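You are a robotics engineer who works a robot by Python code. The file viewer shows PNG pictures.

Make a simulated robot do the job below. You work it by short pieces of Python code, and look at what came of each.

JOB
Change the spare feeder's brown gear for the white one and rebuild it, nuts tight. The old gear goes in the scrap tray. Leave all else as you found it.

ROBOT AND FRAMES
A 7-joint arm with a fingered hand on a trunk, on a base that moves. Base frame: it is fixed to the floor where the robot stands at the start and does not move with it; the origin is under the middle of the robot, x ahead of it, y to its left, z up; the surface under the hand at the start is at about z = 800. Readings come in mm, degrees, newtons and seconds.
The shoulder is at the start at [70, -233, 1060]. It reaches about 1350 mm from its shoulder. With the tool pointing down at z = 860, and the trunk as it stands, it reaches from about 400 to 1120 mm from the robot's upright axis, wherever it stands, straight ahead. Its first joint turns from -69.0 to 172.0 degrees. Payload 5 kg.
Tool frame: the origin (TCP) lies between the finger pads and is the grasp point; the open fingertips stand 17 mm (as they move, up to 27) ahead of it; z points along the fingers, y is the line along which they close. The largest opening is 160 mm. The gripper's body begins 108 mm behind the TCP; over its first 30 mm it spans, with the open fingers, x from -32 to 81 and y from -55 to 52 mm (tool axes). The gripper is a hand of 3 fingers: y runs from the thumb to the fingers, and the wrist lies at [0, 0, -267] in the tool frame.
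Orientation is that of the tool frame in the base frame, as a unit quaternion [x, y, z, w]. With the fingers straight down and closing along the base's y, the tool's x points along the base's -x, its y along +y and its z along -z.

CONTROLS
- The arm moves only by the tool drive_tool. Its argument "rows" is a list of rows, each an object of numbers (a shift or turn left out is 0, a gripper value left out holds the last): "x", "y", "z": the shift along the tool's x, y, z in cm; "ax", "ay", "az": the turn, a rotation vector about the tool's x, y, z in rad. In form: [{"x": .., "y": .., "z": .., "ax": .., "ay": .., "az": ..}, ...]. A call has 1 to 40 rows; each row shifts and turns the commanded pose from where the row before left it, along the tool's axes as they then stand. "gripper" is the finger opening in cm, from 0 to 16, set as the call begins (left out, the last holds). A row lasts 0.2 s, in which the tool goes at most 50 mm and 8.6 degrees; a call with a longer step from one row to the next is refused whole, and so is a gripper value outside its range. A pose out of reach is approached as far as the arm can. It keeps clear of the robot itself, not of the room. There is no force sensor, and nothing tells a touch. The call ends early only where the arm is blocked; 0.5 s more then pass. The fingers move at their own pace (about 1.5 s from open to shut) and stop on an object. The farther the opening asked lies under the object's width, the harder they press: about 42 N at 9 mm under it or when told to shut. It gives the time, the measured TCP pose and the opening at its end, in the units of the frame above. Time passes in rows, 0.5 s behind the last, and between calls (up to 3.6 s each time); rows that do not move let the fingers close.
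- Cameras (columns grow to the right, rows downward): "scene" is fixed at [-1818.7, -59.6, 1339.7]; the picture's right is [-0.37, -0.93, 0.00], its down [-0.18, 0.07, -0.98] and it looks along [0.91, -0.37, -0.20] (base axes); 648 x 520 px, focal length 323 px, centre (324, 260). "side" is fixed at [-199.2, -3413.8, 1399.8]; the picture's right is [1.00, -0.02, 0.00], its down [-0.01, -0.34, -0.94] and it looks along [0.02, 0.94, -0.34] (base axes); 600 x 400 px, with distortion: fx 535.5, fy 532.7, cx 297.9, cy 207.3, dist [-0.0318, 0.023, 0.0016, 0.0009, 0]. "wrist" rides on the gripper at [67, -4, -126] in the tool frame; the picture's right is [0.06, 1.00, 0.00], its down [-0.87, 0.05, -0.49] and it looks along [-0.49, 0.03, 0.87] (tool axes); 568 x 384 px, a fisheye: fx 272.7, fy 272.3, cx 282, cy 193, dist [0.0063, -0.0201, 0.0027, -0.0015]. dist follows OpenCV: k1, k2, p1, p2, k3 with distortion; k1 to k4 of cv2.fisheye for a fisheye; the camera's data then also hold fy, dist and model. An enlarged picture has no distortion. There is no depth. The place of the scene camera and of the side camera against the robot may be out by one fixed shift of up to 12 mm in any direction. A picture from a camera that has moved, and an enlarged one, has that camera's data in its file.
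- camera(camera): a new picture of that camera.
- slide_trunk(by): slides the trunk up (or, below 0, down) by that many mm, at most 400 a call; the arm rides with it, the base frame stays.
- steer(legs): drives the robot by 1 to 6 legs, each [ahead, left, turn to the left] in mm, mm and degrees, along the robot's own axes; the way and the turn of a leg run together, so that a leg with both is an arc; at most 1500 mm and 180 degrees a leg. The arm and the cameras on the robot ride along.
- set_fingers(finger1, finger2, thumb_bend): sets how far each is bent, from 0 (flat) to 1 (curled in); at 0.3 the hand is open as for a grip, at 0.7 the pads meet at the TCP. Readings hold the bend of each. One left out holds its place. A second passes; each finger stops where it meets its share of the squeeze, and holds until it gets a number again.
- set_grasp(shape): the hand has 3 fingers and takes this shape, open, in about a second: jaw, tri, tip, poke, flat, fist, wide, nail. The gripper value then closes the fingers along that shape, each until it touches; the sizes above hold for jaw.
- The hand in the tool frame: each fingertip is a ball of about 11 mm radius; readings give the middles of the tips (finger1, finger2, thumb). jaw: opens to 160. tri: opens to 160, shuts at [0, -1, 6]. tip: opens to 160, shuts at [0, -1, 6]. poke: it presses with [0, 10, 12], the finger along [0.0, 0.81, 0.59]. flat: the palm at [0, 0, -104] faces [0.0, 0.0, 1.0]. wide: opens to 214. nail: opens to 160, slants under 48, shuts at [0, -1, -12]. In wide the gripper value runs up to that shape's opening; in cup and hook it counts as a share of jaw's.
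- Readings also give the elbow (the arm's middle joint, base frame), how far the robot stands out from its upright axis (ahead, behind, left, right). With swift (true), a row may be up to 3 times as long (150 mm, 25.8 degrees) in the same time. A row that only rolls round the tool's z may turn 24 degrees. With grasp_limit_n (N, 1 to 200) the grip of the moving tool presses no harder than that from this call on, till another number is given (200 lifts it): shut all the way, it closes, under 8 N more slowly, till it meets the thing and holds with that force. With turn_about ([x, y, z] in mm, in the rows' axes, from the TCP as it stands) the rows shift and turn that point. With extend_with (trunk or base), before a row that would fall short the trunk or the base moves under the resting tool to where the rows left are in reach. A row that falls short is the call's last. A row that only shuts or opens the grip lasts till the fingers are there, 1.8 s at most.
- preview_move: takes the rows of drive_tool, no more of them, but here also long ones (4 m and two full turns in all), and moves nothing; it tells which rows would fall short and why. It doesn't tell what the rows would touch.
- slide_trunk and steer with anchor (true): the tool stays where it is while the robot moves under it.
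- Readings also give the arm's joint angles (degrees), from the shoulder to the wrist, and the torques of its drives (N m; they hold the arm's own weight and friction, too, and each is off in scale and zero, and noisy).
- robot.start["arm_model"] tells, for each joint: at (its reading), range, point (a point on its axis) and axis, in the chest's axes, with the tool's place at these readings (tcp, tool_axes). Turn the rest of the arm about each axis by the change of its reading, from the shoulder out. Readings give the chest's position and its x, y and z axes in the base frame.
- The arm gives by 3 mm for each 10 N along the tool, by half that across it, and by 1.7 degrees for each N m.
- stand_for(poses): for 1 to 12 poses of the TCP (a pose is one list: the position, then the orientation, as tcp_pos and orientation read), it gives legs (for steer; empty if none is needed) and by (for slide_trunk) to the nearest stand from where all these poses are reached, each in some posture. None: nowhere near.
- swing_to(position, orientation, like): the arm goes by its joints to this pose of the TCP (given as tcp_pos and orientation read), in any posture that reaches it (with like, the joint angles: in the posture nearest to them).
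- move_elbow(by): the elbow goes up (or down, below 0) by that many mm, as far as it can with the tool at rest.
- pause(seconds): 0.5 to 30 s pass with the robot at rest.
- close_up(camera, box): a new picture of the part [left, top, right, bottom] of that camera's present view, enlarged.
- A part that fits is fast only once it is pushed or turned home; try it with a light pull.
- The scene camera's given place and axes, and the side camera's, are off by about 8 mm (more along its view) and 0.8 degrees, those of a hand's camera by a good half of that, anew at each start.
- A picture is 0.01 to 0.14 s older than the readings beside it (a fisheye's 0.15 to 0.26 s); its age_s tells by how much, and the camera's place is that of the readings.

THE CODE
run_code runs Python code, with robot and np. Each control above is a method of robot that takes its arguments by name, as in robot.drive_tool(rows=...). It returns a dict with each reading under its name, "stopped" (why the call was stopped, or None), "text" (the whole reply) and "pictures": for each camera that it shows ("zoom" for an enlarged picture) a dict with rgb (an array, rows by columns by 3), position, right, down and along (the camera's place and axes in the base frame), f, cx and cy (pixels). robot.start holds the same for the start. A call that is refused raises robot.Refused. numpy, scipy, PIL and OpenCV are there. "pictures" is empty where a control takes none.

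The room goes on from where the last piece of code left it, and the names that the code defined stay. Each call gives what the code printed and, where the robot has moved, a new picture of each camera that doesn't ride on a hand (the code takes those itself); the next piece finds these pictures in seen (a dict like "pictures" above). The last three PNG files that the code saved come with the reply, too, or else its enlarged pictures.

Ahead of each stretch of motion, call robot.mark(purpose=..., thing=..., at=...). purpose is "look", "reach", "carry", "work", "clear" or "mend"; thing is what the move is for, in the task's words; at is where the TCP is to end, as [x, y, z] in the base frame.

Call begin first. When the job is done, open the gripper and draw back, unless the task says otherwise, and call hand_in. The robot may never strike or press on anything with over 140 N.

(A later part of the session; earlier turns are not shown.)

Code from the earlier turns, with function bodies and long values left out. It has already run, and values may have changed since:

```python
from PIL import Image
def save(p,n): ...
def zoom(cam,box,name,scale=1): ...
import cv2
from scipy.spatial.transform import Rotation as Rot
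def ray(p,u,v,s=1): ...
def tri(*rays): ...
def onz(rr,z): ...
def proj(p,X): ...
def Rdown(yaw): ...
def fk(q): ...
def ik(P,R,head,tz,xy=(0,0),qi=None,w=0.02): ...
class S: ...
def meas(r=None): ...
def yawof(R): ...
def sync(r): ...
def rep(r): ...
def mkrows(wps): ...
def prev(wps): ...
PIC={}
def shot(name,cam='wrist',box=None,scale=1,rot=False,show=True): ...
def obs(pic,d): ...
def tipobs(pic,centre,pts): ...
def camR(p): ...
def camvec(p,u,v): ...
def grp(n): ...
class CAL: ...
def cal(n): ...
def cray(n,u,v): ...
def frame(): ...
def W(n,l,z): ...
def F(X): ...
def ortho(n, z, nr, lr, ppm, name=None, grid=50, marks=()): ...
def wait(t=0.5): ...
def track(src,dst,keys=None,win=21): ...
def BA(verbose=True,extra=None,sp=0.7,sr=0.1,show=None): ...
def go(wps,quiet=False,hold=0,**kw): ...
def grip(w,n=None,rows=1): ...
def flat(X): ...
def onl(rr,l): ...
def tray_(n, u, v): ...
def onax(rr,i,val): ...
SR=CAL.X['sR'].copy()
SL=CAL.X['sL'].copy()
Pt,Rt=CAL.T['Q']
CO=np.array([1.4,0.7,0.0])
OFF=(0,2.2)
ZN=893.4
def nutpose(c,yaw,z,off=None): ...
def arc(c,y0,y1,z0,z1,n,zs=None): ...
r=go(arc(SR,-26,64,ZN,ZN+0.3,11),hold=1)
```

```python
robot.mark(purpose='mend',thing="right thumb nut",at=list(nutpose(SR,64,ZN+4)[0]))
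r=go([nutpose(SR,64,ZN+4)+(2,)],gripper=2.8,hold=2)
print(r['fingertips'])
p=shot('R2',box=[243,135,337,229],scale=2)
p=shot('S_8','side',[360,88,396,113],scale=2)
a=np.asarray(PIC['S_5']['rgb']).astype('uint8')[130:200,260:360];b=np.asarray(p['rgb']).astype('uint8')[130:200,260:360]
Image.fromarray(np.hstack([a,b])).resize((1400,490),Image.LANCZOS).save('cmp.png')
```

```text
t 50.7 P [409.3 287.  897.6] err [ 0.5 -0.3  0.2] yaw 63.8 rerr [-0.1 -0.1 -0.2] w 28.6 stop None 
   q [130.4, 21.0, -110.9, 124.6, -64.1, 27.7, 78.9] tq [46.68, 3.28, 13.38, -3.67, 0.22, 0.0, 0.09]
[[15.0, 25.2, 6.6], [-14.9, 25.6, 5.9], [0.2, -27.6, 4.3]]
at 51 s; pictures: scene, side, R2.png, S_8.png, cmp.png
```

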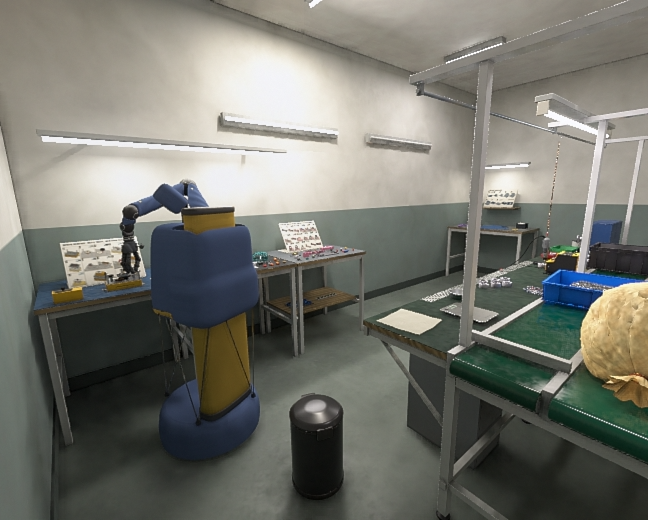

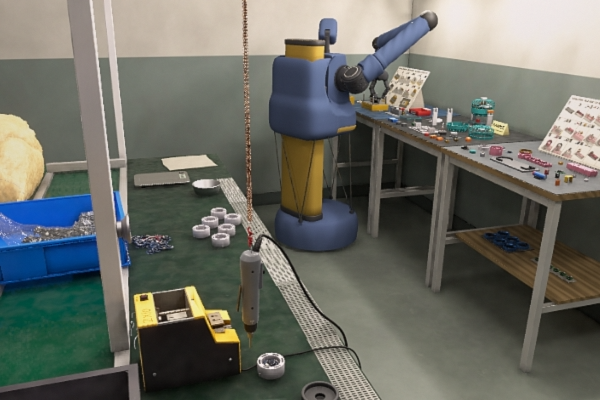

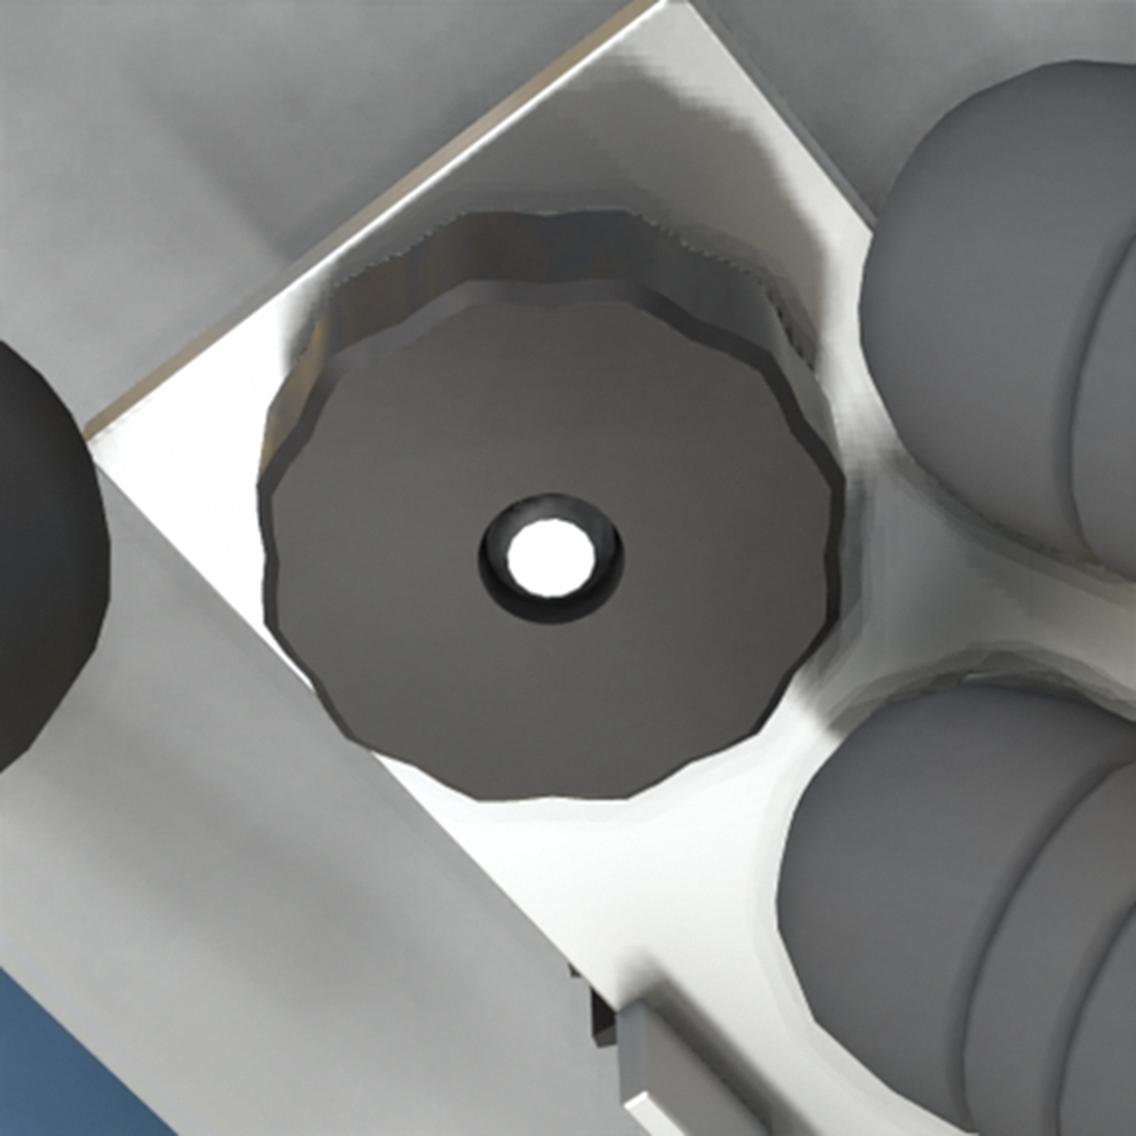

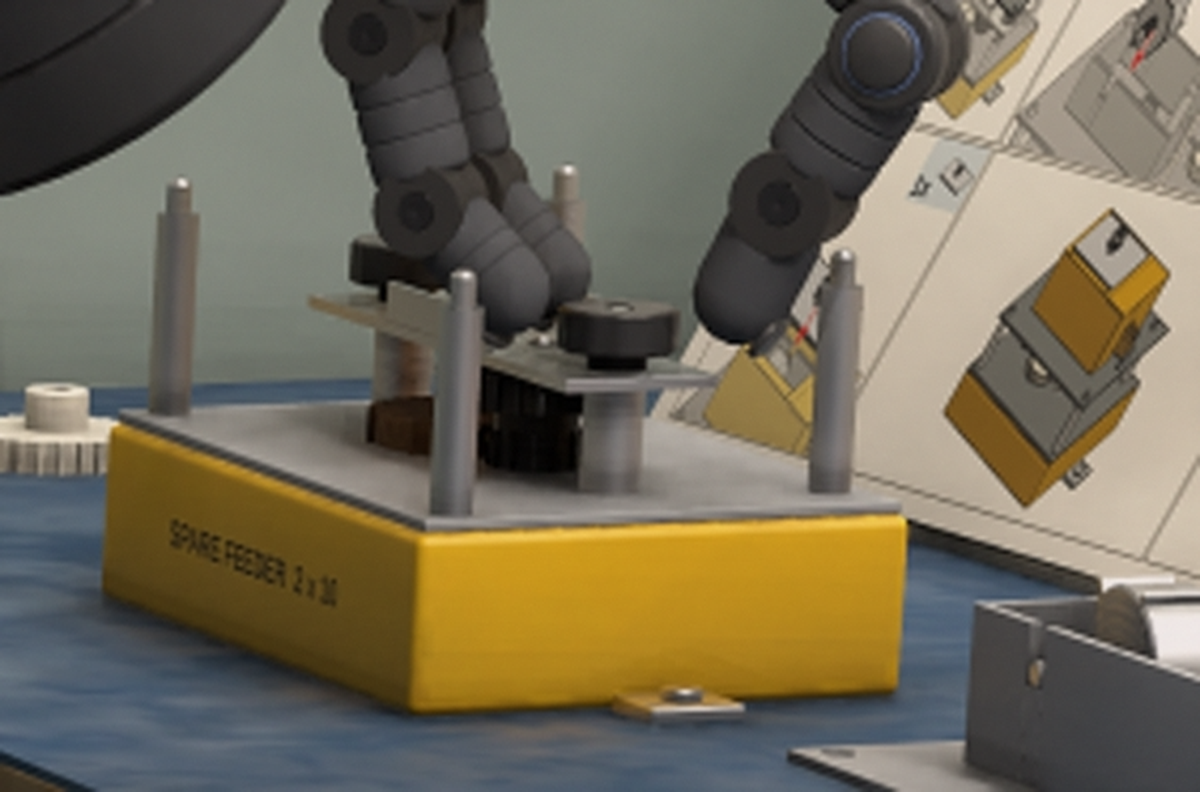

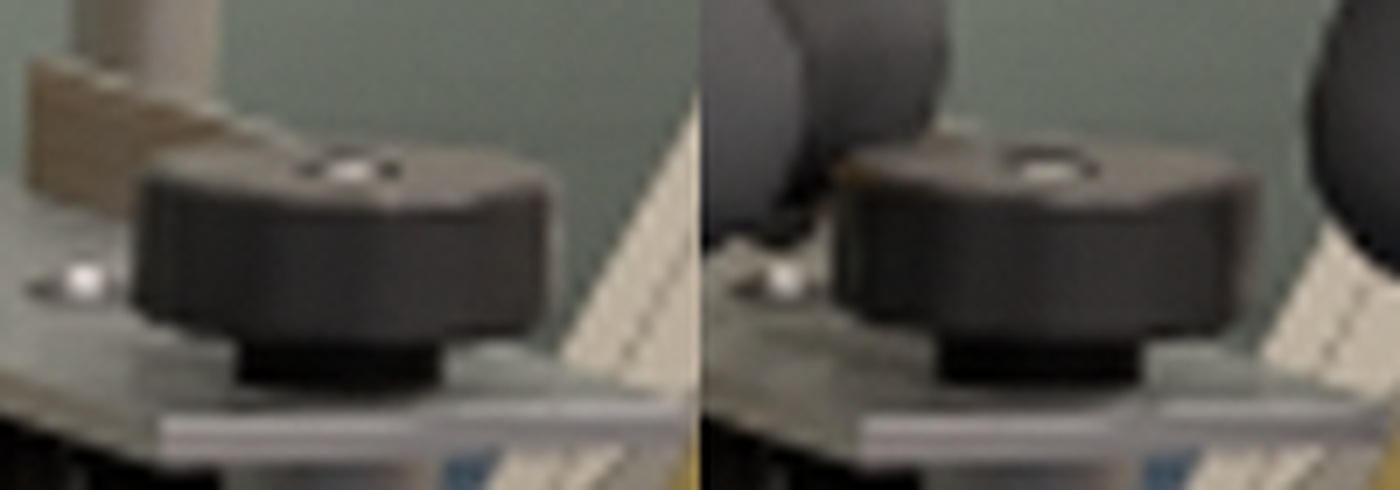

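```python
GC=np.array([0.2,2.6,5.0]);TILT=-5
CO=np.array([1.2,0.4,0.0])
def npose(c,yaw,zg,tilt=None,g=None):
    R=Rdown(yaw)*Rot.from_euler('x',TILT if tilt is None else tilt,degrees=True)
    return np.array([c[0],c[1],zg])-R.apply(GC if g is None else g)-CO,R
def narc(c,y0,y1,zs,tilts=None):
    n=len(zs);return [npose(c,y0+(y1-y0)*(i+1)/n,zs[i],None if tilts is None else tilts[i])+(50,8.58) for i in range(n)]
ZG=887.2;Y0,Y1=-24,64
back=narc(SR,64,Y0,[892.4]*9+[891,889],tilts=list(np.linspace(-0.5,-5,11)))+[npose(SR,Y0,ZG)+(5,)]
prev(back+narc(SR,Y0,Y1,[ZG]*11))
```

```text
23 every row is in reach
fingertips at the last pose, as now bent (base frame): [[381.0, 286.0, 888.0], [395.0, 313.0, 888.0], [435.0, 276.0, 885.0]]
at 51 s; pictures: scene, side
```

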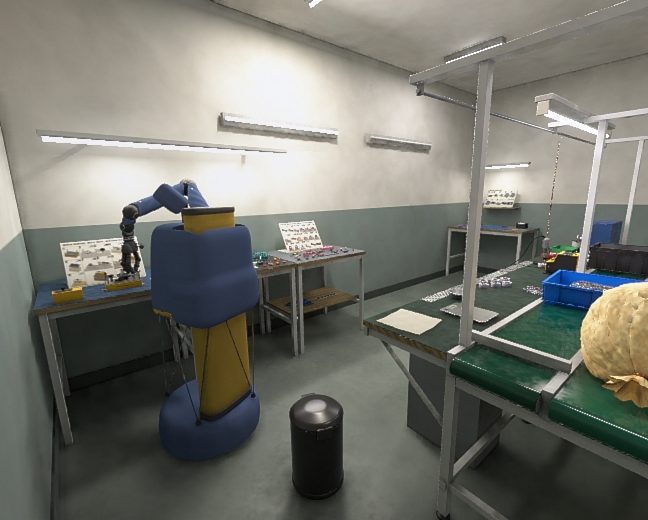

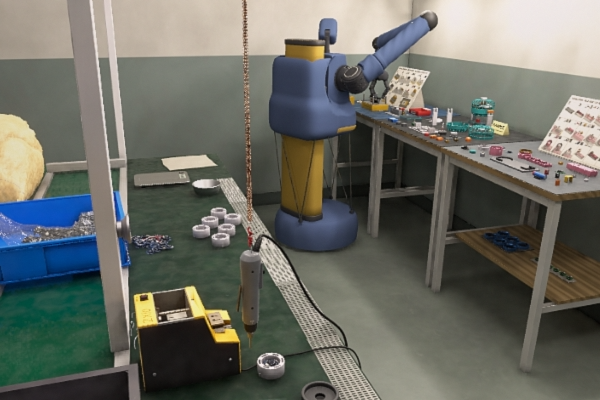

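```python
robot.mark(purpose='work',thing="right thumb nut",at=list(npose(SR,Y1,ZG)[0]))
r=go(back)
r=grip(0,14)
NB=[238,140,342,244]
p=shot('R3',box=NB,scale=2)
r=go(narc(SR,Y0,Y1,list(np.linspace(ZG,ZG+0.3,11))),hold=1);print(r['fingertips'])
p=shot('R4',box=NB,scale=2)
p=shot('S_9','side',[360,88,396,113],scale=2)
```

```text
t 53.4 P [407.  286.2 892.1] err [1.1 0.5 0.1] yaw -24.0 rerr [ 0.1 -0.1 -0. ] w 27.4 stop None 
   q [127.2, 23.3, -106.4, 128.1, -67.0, 20.9, 169.1] tq [46.4, 2.58, 13.02, -3.11, 0.29, 0.01, 0.02]
t 54.6 P [406.5 285.9 891.7] err [ 0.6  0.2 -0.3] yaw -24.0 rerr [ 0.1 -0.1 -0. ] w 17.7 stop None 
   q [127.2, 23.3, -106.4, 128.1, -66.9, 20.9, 169.1] tq [47.2, 1.49, 11.82, -4.4, 0.46, -0.56, 0.21]
   tips [[15.3, 18.8, 6.5], [-15.5, 19.0, 5.9], [0.6, -19.6, 5.2]] [0.66, 0.66, 0.66]
t 57.2 P [411.2 287.7 892.1] err [ 1.4  0.3 -0.2] yaw 63.7 rerr [-0.2  0.  -0.3] w 17.4 stop None 
   q [128.6, 24.3, -110.7, 124.7, -61.6, 27.7, 77.8] tq [46.99, 1.66, 13.48, -3.88, 2.69, 0.29, 0.14]
[[15.3, 18.8, 6.5], [-15.5, 19.0, 5.9], [0.6, -19.6, 5.2]]
at 57 s; pictures: scene, side, R3.png, R4.png, S_9.png
```

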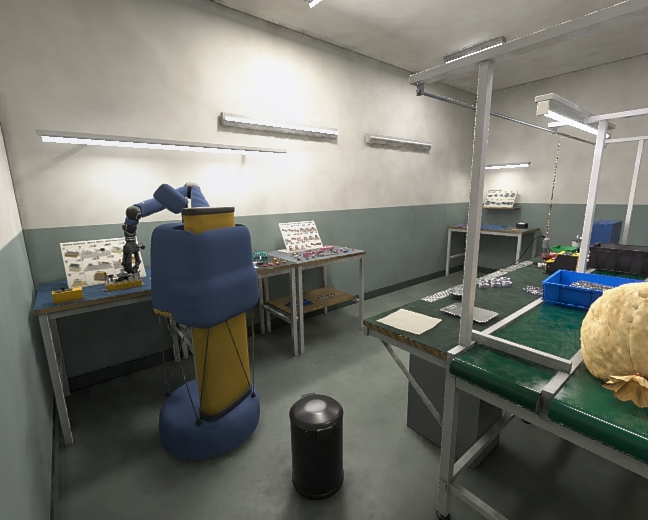

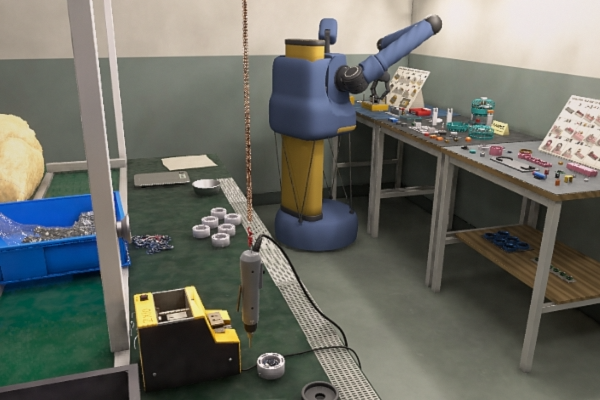

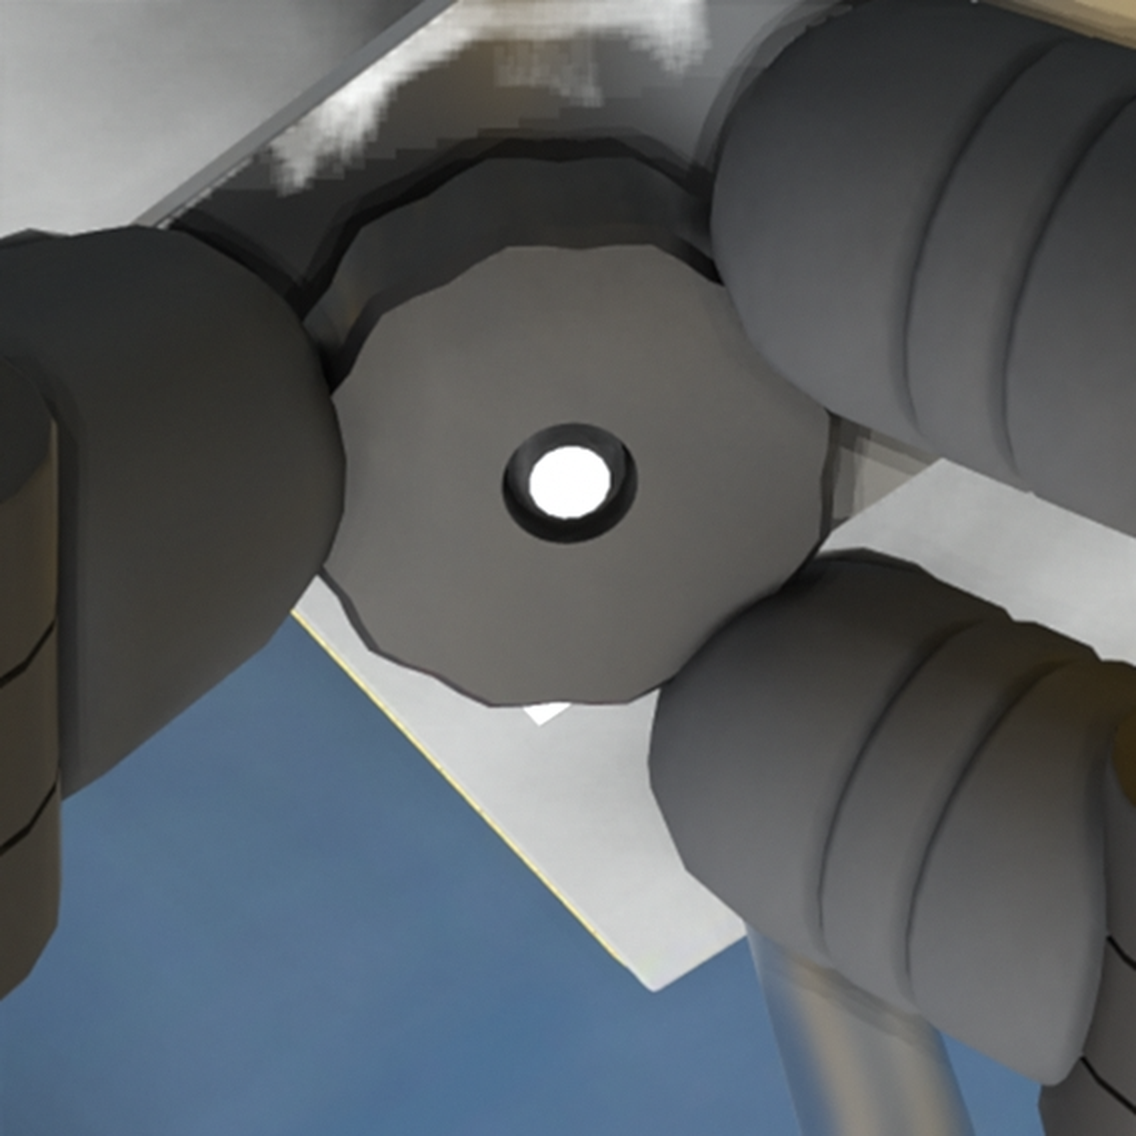

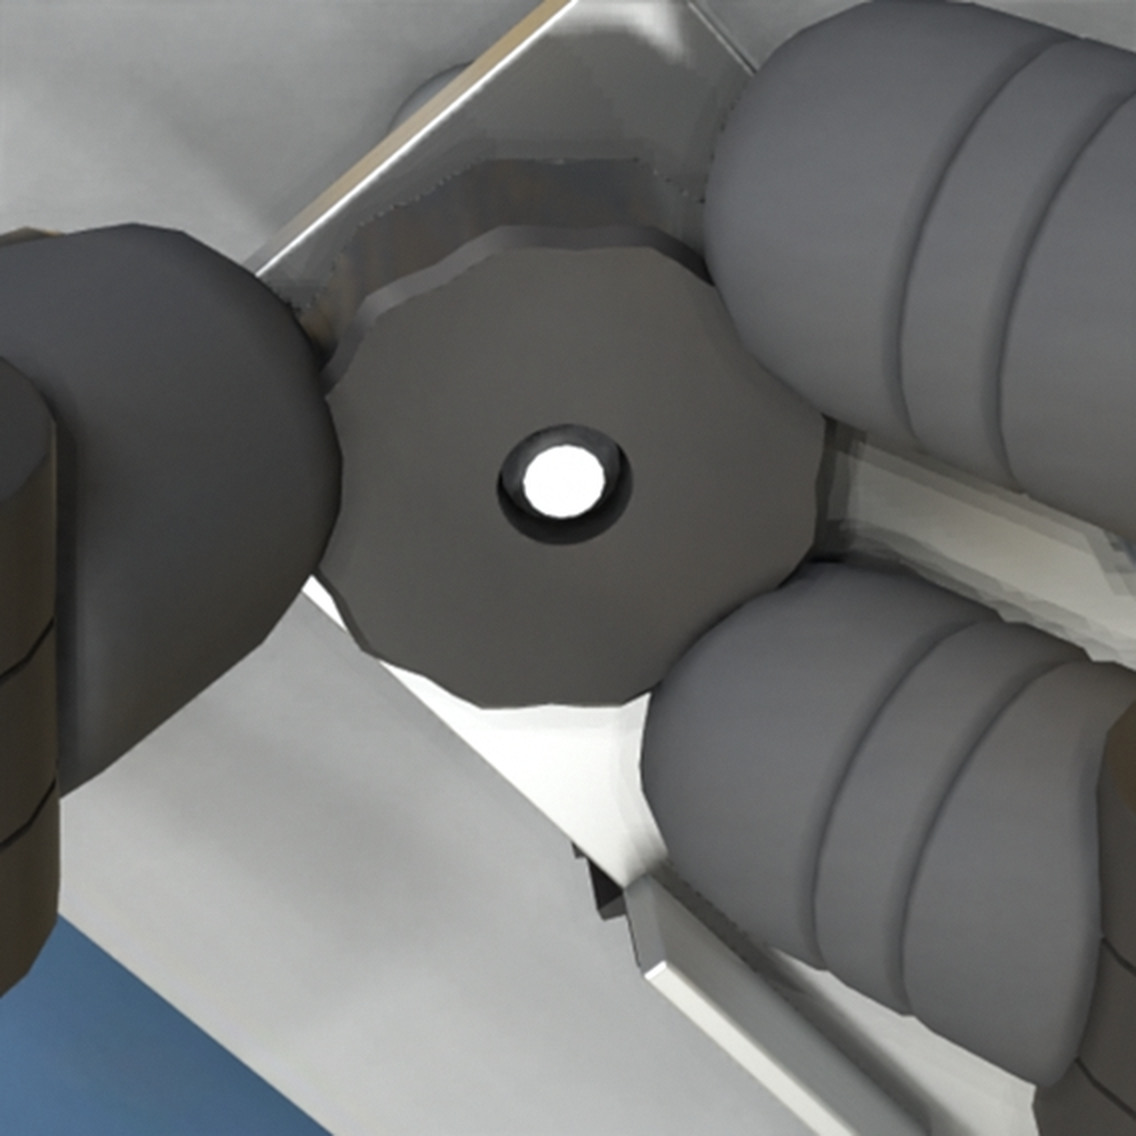

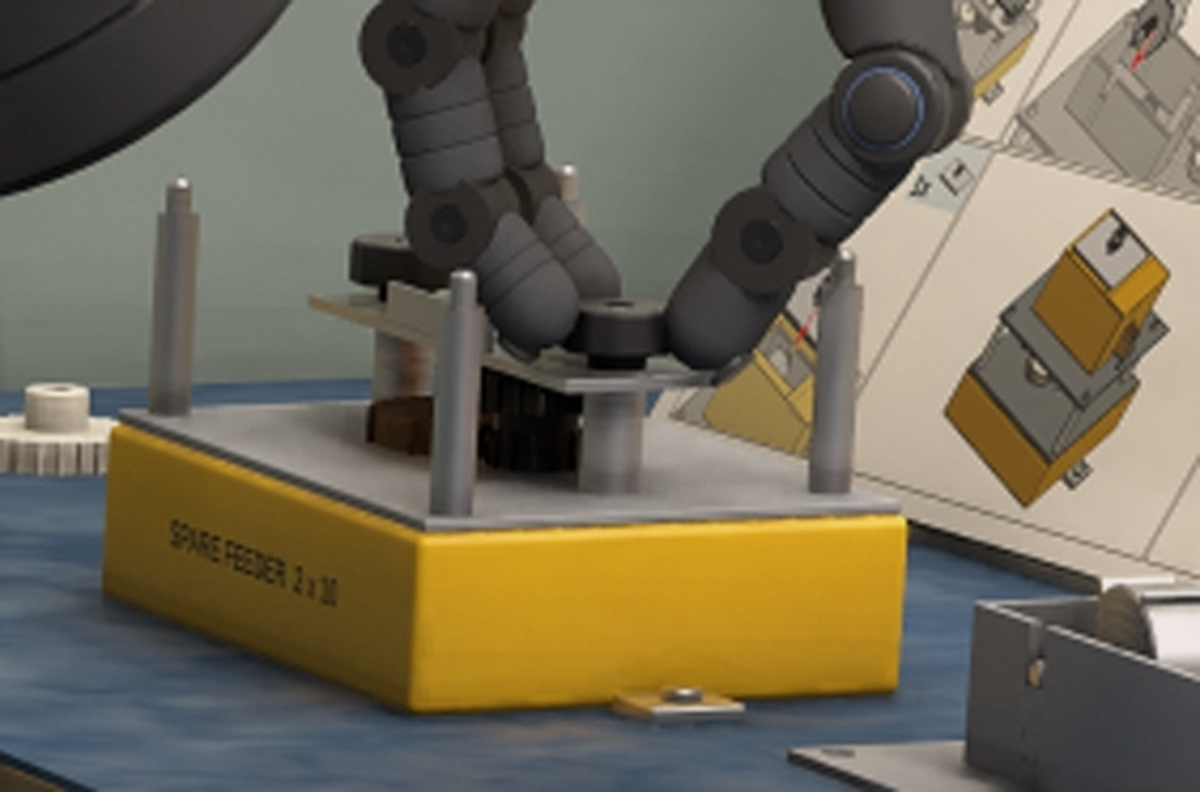

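```python
def studoff(p):
    g=cv2.cvtColor(np.asarray(p['rgb']).astype('uint8'),cv2.COLOR_RGB2GRAY).astype(float)
    sub=g[185:300,225:340];m=sub>200
    if m.sum()<20: return None
    yy,xx=np.nonzero(m);cy,cx=yy.mean()+185,xx.mean()+225
    col=g[:,int(cx)-4:int(cx)+5].mean(1);yb=yy.max()+185
    d=np.diff(col[yb+4:yb+45]);k=np.argmax(d);w=d[max(k-2,0):k+3];lo=yb+4+(np.arange(max(k-2,0),max(k-2,0)+len(w))*w).sum()/w.sum()
    return round(cx,1),round(cy,1),int(m.sum()),round(lo,1),round(lo-yb,1),round(lo-cy,2)
print(studoff(PIC['R3']),studoff(PIC['R4']))
def strip(names,fn,box=(130,110,440,380),s=1):
    ims=[np.asarray(PIC[n]['rgb']).astype('uint8')[box[1]:box[3],box[0]:box[2]] for n in names]
    while len(ims)%4 and len(ims)>4: ims.append(np.zeros_like(ims[0]))
    im=np.vstack([np.hstack(ims[i:i+4]) for i in range(0,len(ims),4)])
    Image.fromarray(im).resize((int(im.shape[1]*s),int(im.shape[0]*s)),Image.LANCZOS).save(fn)
def stroke(c,ya,yb,zg,dz,force=14,name=None,opn=2.7,lift=4.0):
    # open, turn back from yb to ya, grip, turn from ya to yb
    r=go([],gripper=opn,hold=1,quiet=True)
    zr=max(zg+1,891.3)
    r=go(narc(c,yb,ya,[zr]*9+[(zr*2+zg)/3,(zr+2*zg)/3])+[npose(c,ya,zg)+(5,)],quiet=True)
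    r=robot.drive_tool(rows=[dict(x=0.,y=0.,z=0.)],gripper=0,grasp_limit_n=force);S.last=r
    w0=r['width']
    r=go(narc(c,ya,yb,list(np.linspace(zg,zg+dz,12)[1:])),hold=1,quiet=True)
    p=shot(name,box=NB,show=False)
    print(name,'t',r['clock'],'w',w0,r['width'],'err',np.round(meas()[0]-S.P,1),'yaw %.1f'%yawof(meas()[1]),r['stopped'],'tq',r['joint torques'][4:],'stud',studoff(p))
    return r
names=[]
for i in range(4):
    ZG+=0.15
    r=stroke(SR,Y0,Y1,ZG,1.0,name='U%d'%i);names.append('U%d'%i)
    if r['stopped'] or r['width']<15.5: break
strip(names,'strip.png')
p=shot('S_10','side',[360,88,396,113],scale=2)
```

```text
(np.float64(284.4), np.float64(240.6), 1087, np.float64(270.6), np.float64(12.6), np.float64(29.91)) (np.float64(281.5), np.float64(240.2), 1082, np.float64(271.5), np.float64(14.5), np.float64(31.28))
U0 t 64.8 w 19.5 18.5 err [ 1.1 -0.8 -0.7] yaw 64.0 None tq [1.79, 0.43, 0.08] stud (np.float64(281.9), np.float64(239.1), 1083, np.float64(271.6), np.float64(15.6), np.float64(32.53))
U1 t 72.2 w 18.8 17.1 err [ 0.8  0.7 -1. ] yaw 63.8 None tq [2.88, -0.13, 0.15] stud (np.float64(276.9), np.float64(239.6), 1057, np.float64(273.1), np.float64(16.1), np.float64(33.43))
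U2 t 79.6 w 16.5 17.0 err [-0.1  0.1 -0.3] yaw 63.6 None tq [2.44, -0.67, -0.1] stud (np.float64(275.5), np.float64(238.4), 1078, np.float64(273.0), np.float64(18.0), np.float64(34.54))
U3 t 87.3 w 17.8 17.0 err [ 1.1  0.2 -1.5] yaw 63.5 None tq [3.62, -0.74, -0.07] stud (np.float64(271.9), np.float64(235.7), 1058, np.float64(271.5), np.float64(18.5), np.float64(35.85))
at 87 s; pictures: scene, side, strip.png, S_10.png
```

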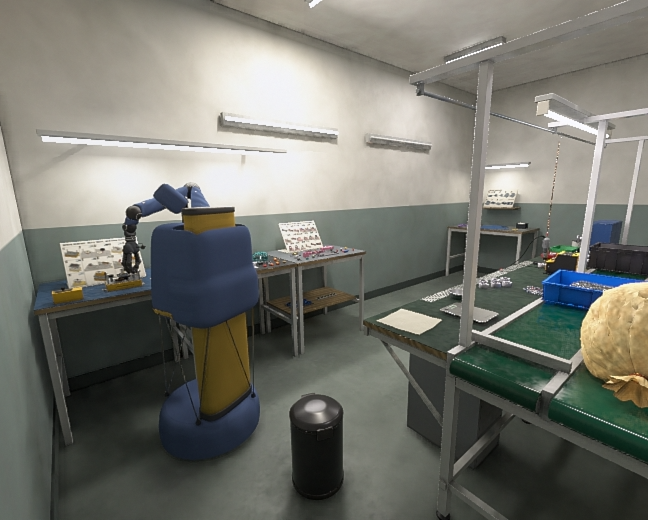

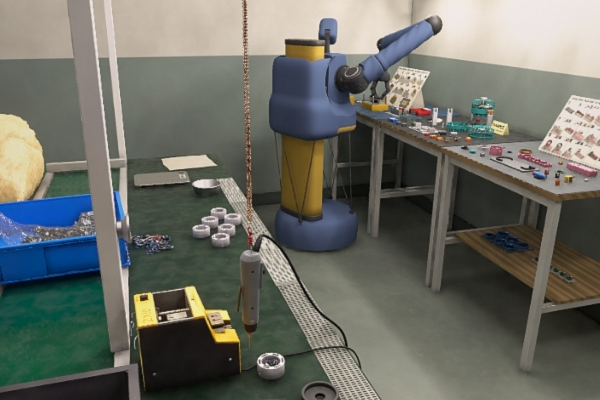

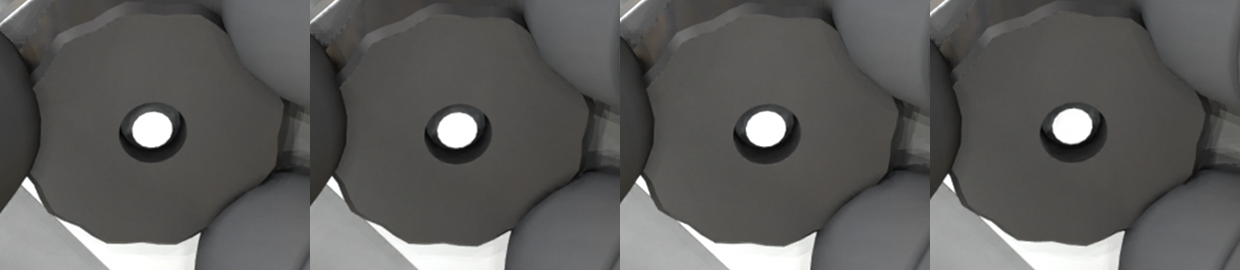

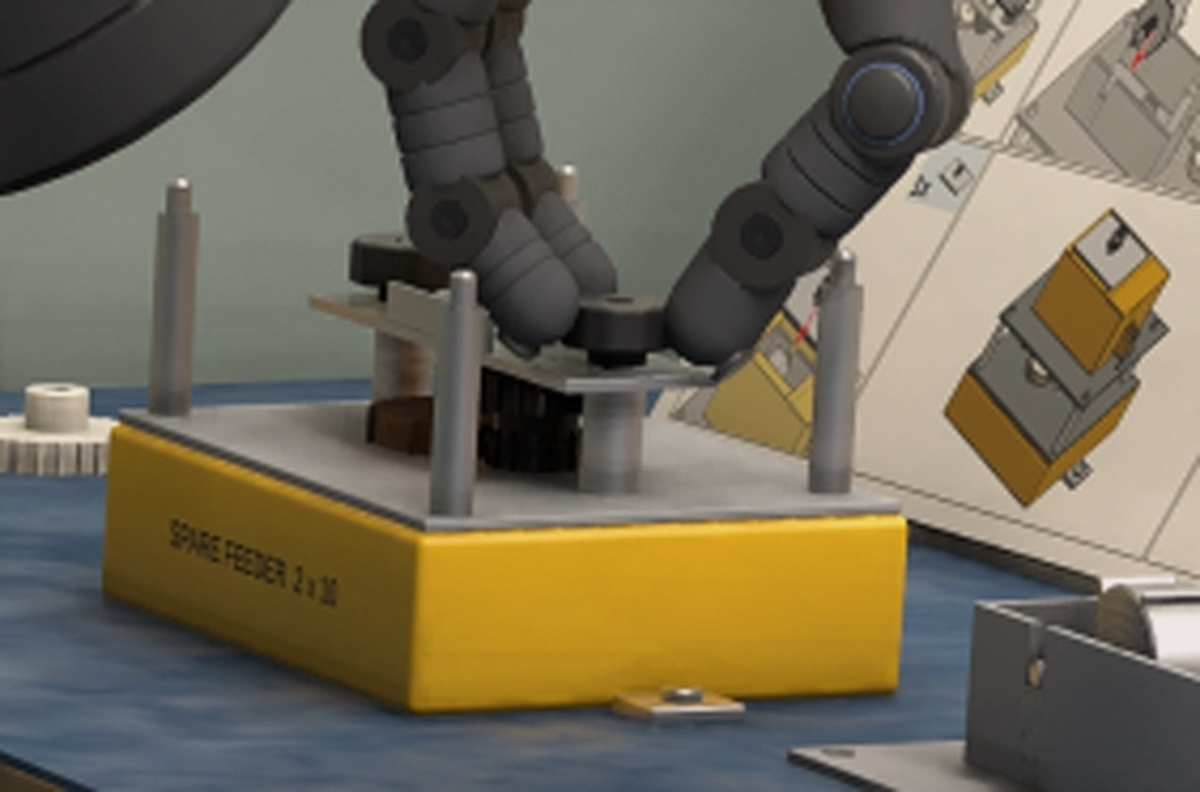

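```python
print(S.last['joint angles'],S.last['elbow'],S.last['chest position'],S.last['robot x, y, heading'])
def studoff(p):
    g=cv2.cvtColor(np.asarray(p['rgb']).astype('uint8'),cv2.COLOR_RGB2GRAY).astype(float)
    sub=g[185:300,225:340];m=sub>200
    if m.sum()<20: return None
    yy,xx=np.nonzero(m);cy,cx=yy.mean()+185,xx.mean()+225
    col=g[:,int(cx)-4:int(cx)+5].mean(1);yb=yy.max()+185
    d=np.diff(col[yb+4:yb+50]);k=np.argmax(d);w=d[max(k-2,0):k+3];lo=yb+4+(np.arange(max(k-2,0),max(k-2,0)+len(w))*w).sum()/w.sum()
    return [float(round(v,1)) for v in (cx,cy,m.sum(),lo,lo-yb,lo-cy)]
def stroke(c,ya,yb,zg,dz,force=14,name=None,opn=2.7):
    r=go([],gripper=opn,hold=1,quiet=True);tq=r['joint torques'][4:]
    zr=max(zg+1,891.3)
    r=go(narc(c,yb,ya,[zr]*9+[(zr*2+zg)/3,(zr+2*zg)/3])+[npose(c,ya,zg)+(5,)],quiet=True)
    e0=np.round(meas()[0]-S.P,1)
    r=robot.drive_tool(rows=[dict(x=0.,y=0.,z=0.)],gripper=0,grasp_limit_n=force);S.last=r
    w0=r['width'];p=shot(name+'a',box=NB,show=False);s0=studoff(p)
    r=go(narc(c,ya,yb,list(np.linspace(zg,zg+dz,12)[1:])),hold=1,quiet=True)
    p=shot(name,box=NB,show=False)
    print(name,'t',r['clock'],'w',w0,r['width'],'err',e0,np.round(meas()[0]-S.P,1),'yaw %.1f'%yawof(meas()[1]),r['stopped'],'tq',tq,r['joint torques'][4:],'\n    stud',s0,studoff(p),r['joint angles'])
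    return r
CO=CO+Rdown(64).apply([0,0.9,0])
names=[]
for i in range(4,7):
    ZG+=0.15
    r=stroke(SR,Y0,Y1,ZG,1.0,name='U%d'%i);names.append('U%d'%i)
    s=studoff(PIC[names[-1]])
    if r['stopped'] or r['width']<15 or s is None or s[5]-35.85>(i-3)*1.2+1.8: break
strip(names,'strip.png')
```

```text
[128.2, 24.4, -110.2, 124.6, -62.0, 27.8, 77.8] [627.8, -96.5, 1376.8] [-17.3, -77.4, 1059.5] [-22.3, -78.6, 39.5]
U4 t 94.8 w 20.3 20.2 err [0.6 0.8 0.6] [ 0.2  0.5 -0. ] yaw 63.6 None tq [0.86, 0.03, -0.21] [0.9, -0.57, 0.08] 
    stud [264.0, 238.2, 1069.0, 274.1, 19.1, 36.0] [270.4, 230.3, 1067.0, 267.4, 20.4, 37.1] [128.1, 24.4, -110.1, 124.6, -62.1, 27.5, 77.7]
U5 t 101.9 w 19.3 18.6 err [0.4 2.6 0.9] [-0.1  2.1 -0.4] yaw 63.9 None tq [0.57, 0.11, 0.13] [0.86, -1.36, 0.09] 
    stud [258.2, 232.7, 1090.0, 269.7, 19.7, 37.0] [261.3, 229.4, 1055.0, 267.3, 21.3, 37.9] [128.4, 24.2, -110.4, 124.6, -61.7, 27.6, 77.6]
U6 t 109.4 w 18.0 17.5 err [0.6 2.7 0.9] [ 0.5  1.  -0.1] yaw 63.8 None tq [0.79, 0.01, 0.16] [2.05, -1.4, 0.09] 
    stud [266.7, 238.4, 1071.0, 276.4, 21.4, 38.0] [267.2, 229.8, 1060.0, 269.0, 22.0, 39.2] [128.4, 24.3, -110.4, 124.4, -61.8, 28.0, 77.5]
at 109 s; pictures: scene, side, strip.png
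```

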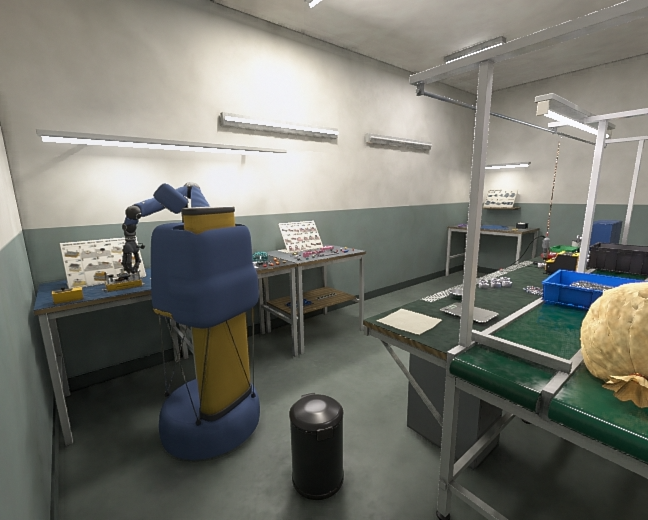

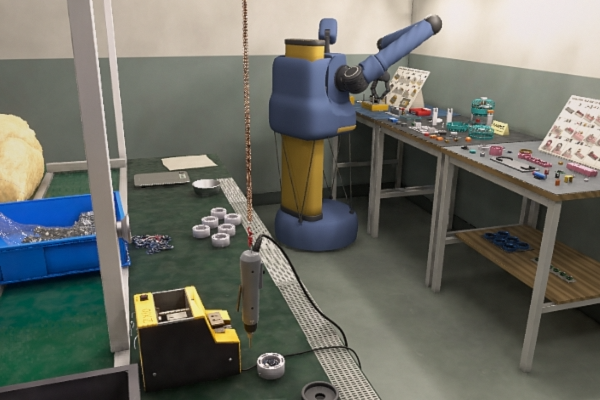

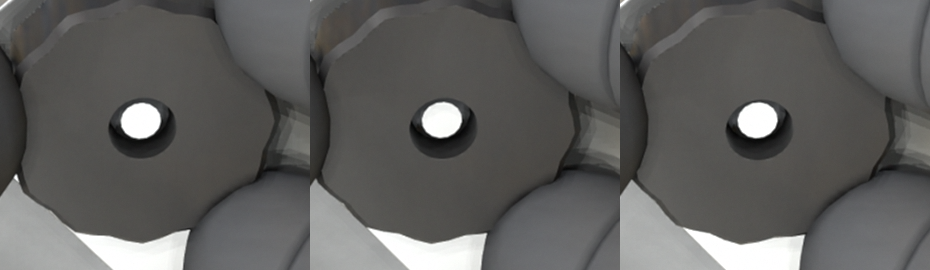

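```python
def studtool(name,c):
    s=studoff(PIC[name])
    if s is None or s[2]<900: return None
    o,d=tray_(name,s[0],s[1])
    # intersect with the stud top's height, using the commanded pose
    ob=S.P+CO+S.R.apply(o);db=S.R.apply(d);X=ob+db*(c[2]-ob[2])/db[2]
    return (c-X)[:2]   # how far the hand really is from where the books have it
def stroke(c,ya,yb,zg,dz,force=14,name=None,opn=2.7,first=False,gain=0.8):
    if not first:
        r=go([],gripper=opn,hold=1,quiet=True)
        zr=max(zg+1,891.3)
        r=go(narc(c,yb,ya,[zr]*9+[(zr*2+zg)/3,(zr+2*zg)/3])+[npose(c,ya,zg)+(5,)],quiet=True)
    e0=np.round(meas()[0]-S.P,1)
    p=shot(name+'a',box=NB,show=False);d=studtool(name+'a',c)
    if d is None: d=(e0-CO)[:2]*0.5
    wp=[]
    if np.linalg.norm(d)>0.5:
        S.P=S.P+np.r_[gain*d,0];wp=[npose(c,ya,zg)+(5,)]
    r=go(wp,gripper=0,grasp_limit_n=force,hold=1,quiet=True)
    w0=r['width'];p=shot(name+'b',box=NB,show=False);s0=studoff(p)
    r=go(narc(c,ya,yb,list(np.linspace(zg,zg+dz,12)[1:])),hold=1,quiet=True)
    p=shot(name,box=NB,show=False)
    print(name,'t',r['clock'],'d',np.round(d,1),'w',w0,r['width'],'err',e0,np.round(meas()[0]-S.P,1),'yaw %.1f'%yawof(meas()[1]),r['stopped'],'tq',r['joint torques'][4:],'\n    stud',s0,studoff(p))
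    return r
names=[];last=39.2
for i in range(7,11):
    ZG+=0.1
    r=stroke(SR,Y0,Y1,ZG,1.0,name='U%d'%i);names.append('U%d'%i)
    s=studoff(PIC[names[-1]])
    if r['stopped'] or r['width']<15 or s is None or s[5]-last>2.5: break
    last=s[5]
strip(names,'strip.png')
```

```text
U7 t 116.8 d [3.1 2.3] w 18.6 17.3 err [1.9 3.3 1.8] [-1.   0.7  0.8] yaw 64.1 None tq [4.14, -0.5, 0.12] 
    stud [271.8, 248.1, 1052.0, 287.0, 22.0, 39.0] [264.7, 245.8, 1035.0, 286.2, 24.2, 40.4]
U8 t 124.4 d [-0.9  0.3] w 16.4 15.4 err [-0.7  2.3  3.4] [-0.6 -0.5  1. ] yaw 63.9 None tq [3.12, -1.09, 0.16] 
    stud [272.7, 248.9, 1031.0, 288.8, 22.8, 40.0] [268.8, 244.2, 1019.0, 285.3, 24.3, 41.1]
U9 t 132.3 d [0.9 0.5] w 17.5 16.5 err [-1.9  1.5  1.5] [-1.3 -1.  -0.3] yaw 64.2 None tq [4.52, -0.6, -0.12] 
    stud [277.4, 250.0, 1029.0, 291.2, 24.2, 41.2] [261.5, 245.8, 960.0, 287.4, 25.4, 41.5]
U10 t 140.1 d [-0.4  0.3] w 18.2 16.9 err [-1.8  1.7  3.1] [-1.5 -1.8  1.2] yaw 63.6 None tq [4.37, -1.01, -0.01] 
    stud [280.3, 251.9, 1003.0, 294.1, 26.1, 42.2] [264.3, 248.1, 968.0, 291.1, 27.1, 42.9]
at 140 s; pictures: scene, side, strip.png
```

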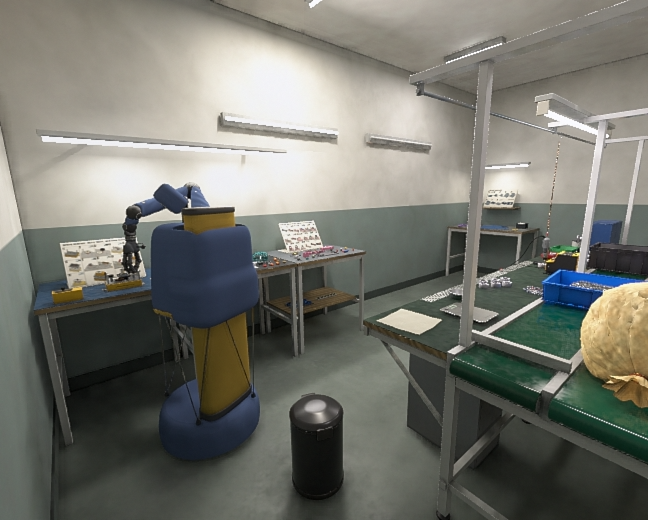

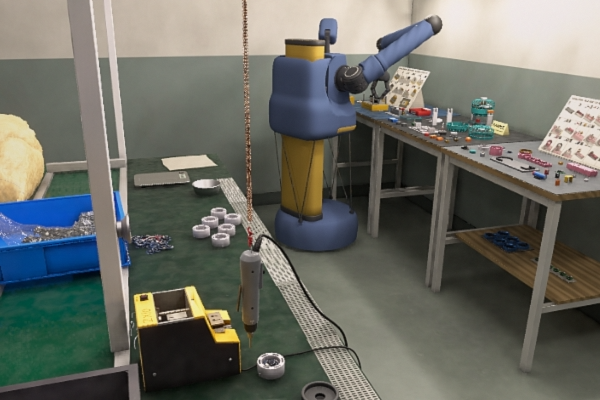

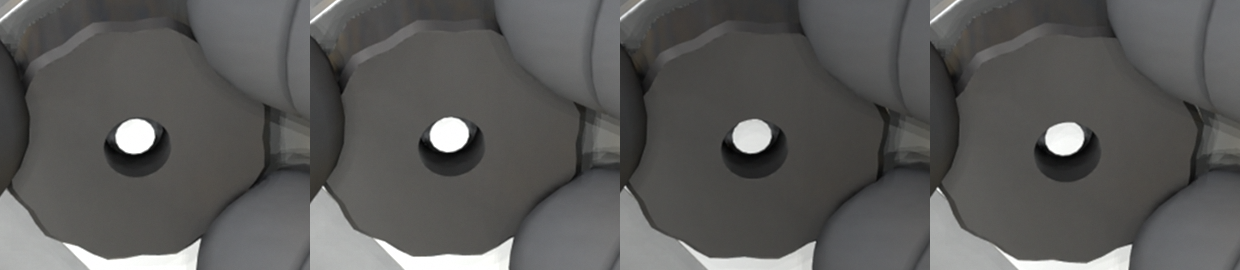

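```python
P_,R_=S.P.copy(),S.R
S.P,S.R=npose(SR,Y1,889)
rows,P,R=mkrows(narc(SR,Y1,Y0,[891.3]*9+[890.2,889.1])+[npose(SR,Y0,888)+(5,)]+narc(SR,Y0,Y1,list(np.linspace(888,889,12)[1:])))
for dp,dr in ((2,3),(3,3),(2,4),(3,4),(2,2),(1,3)):
    p,rr=S.P.copy(),S.R
    for w in rows:
        p=p+rr.apply(np.round([w['x'],w['y'],w['z']],dp))*10;rr=rr*Rot.from_rotvec(np.round([w['ax'],w['ay'],w['az']],dr))
    print(dp,dr,p-P,np.degrees((rr*R.inv()).as_rotvec()))
S.P,S.R=P_,R_
rep(S.last);print(S.last['chest position'],S.last['trunk travel left (down, up)'])
p=shot('V_f',box=[150,40,420,300],scale=2.2)
p=shot('S_11','side',[360,88,396,113],scale=2)
```

```text
2 3 [-0.07  0.34  0.19] [ 0.  0. -0.]
3 3 [ 0.05 -0.04  0.03] [ 0.  0. -0.]
2 4 [-0.06  0.34  0.19] [ 0.  0. -0.]
3 4 [ 0.06 -0.04  0.03] [ 0.  0. -0.]
2 2 [-0.11  0.31  0.17] [-0.  0.  0.]
1 3 [ 0.22  0.17 -1.  ] [ 0.  0. -0.]
t 140.1 P [409.1 285.2 895.6] err [-1.5 -1.8  1.2] yaw 63.6 rerr [-0.3  0.1 -0.3] w 16.9 stop None 
   q [128.3, 24.4, -109.7, 124.8, -62.5, 27.9, 77.9] tq [48.19, 0.89, 15.0, -6.5, 4.37, -1.01, -0.01]
[-18.9, -76.5, 1059.5] [-450.0, 490.0]
at 140 s; pictures: V_f.png, S_11.png
```

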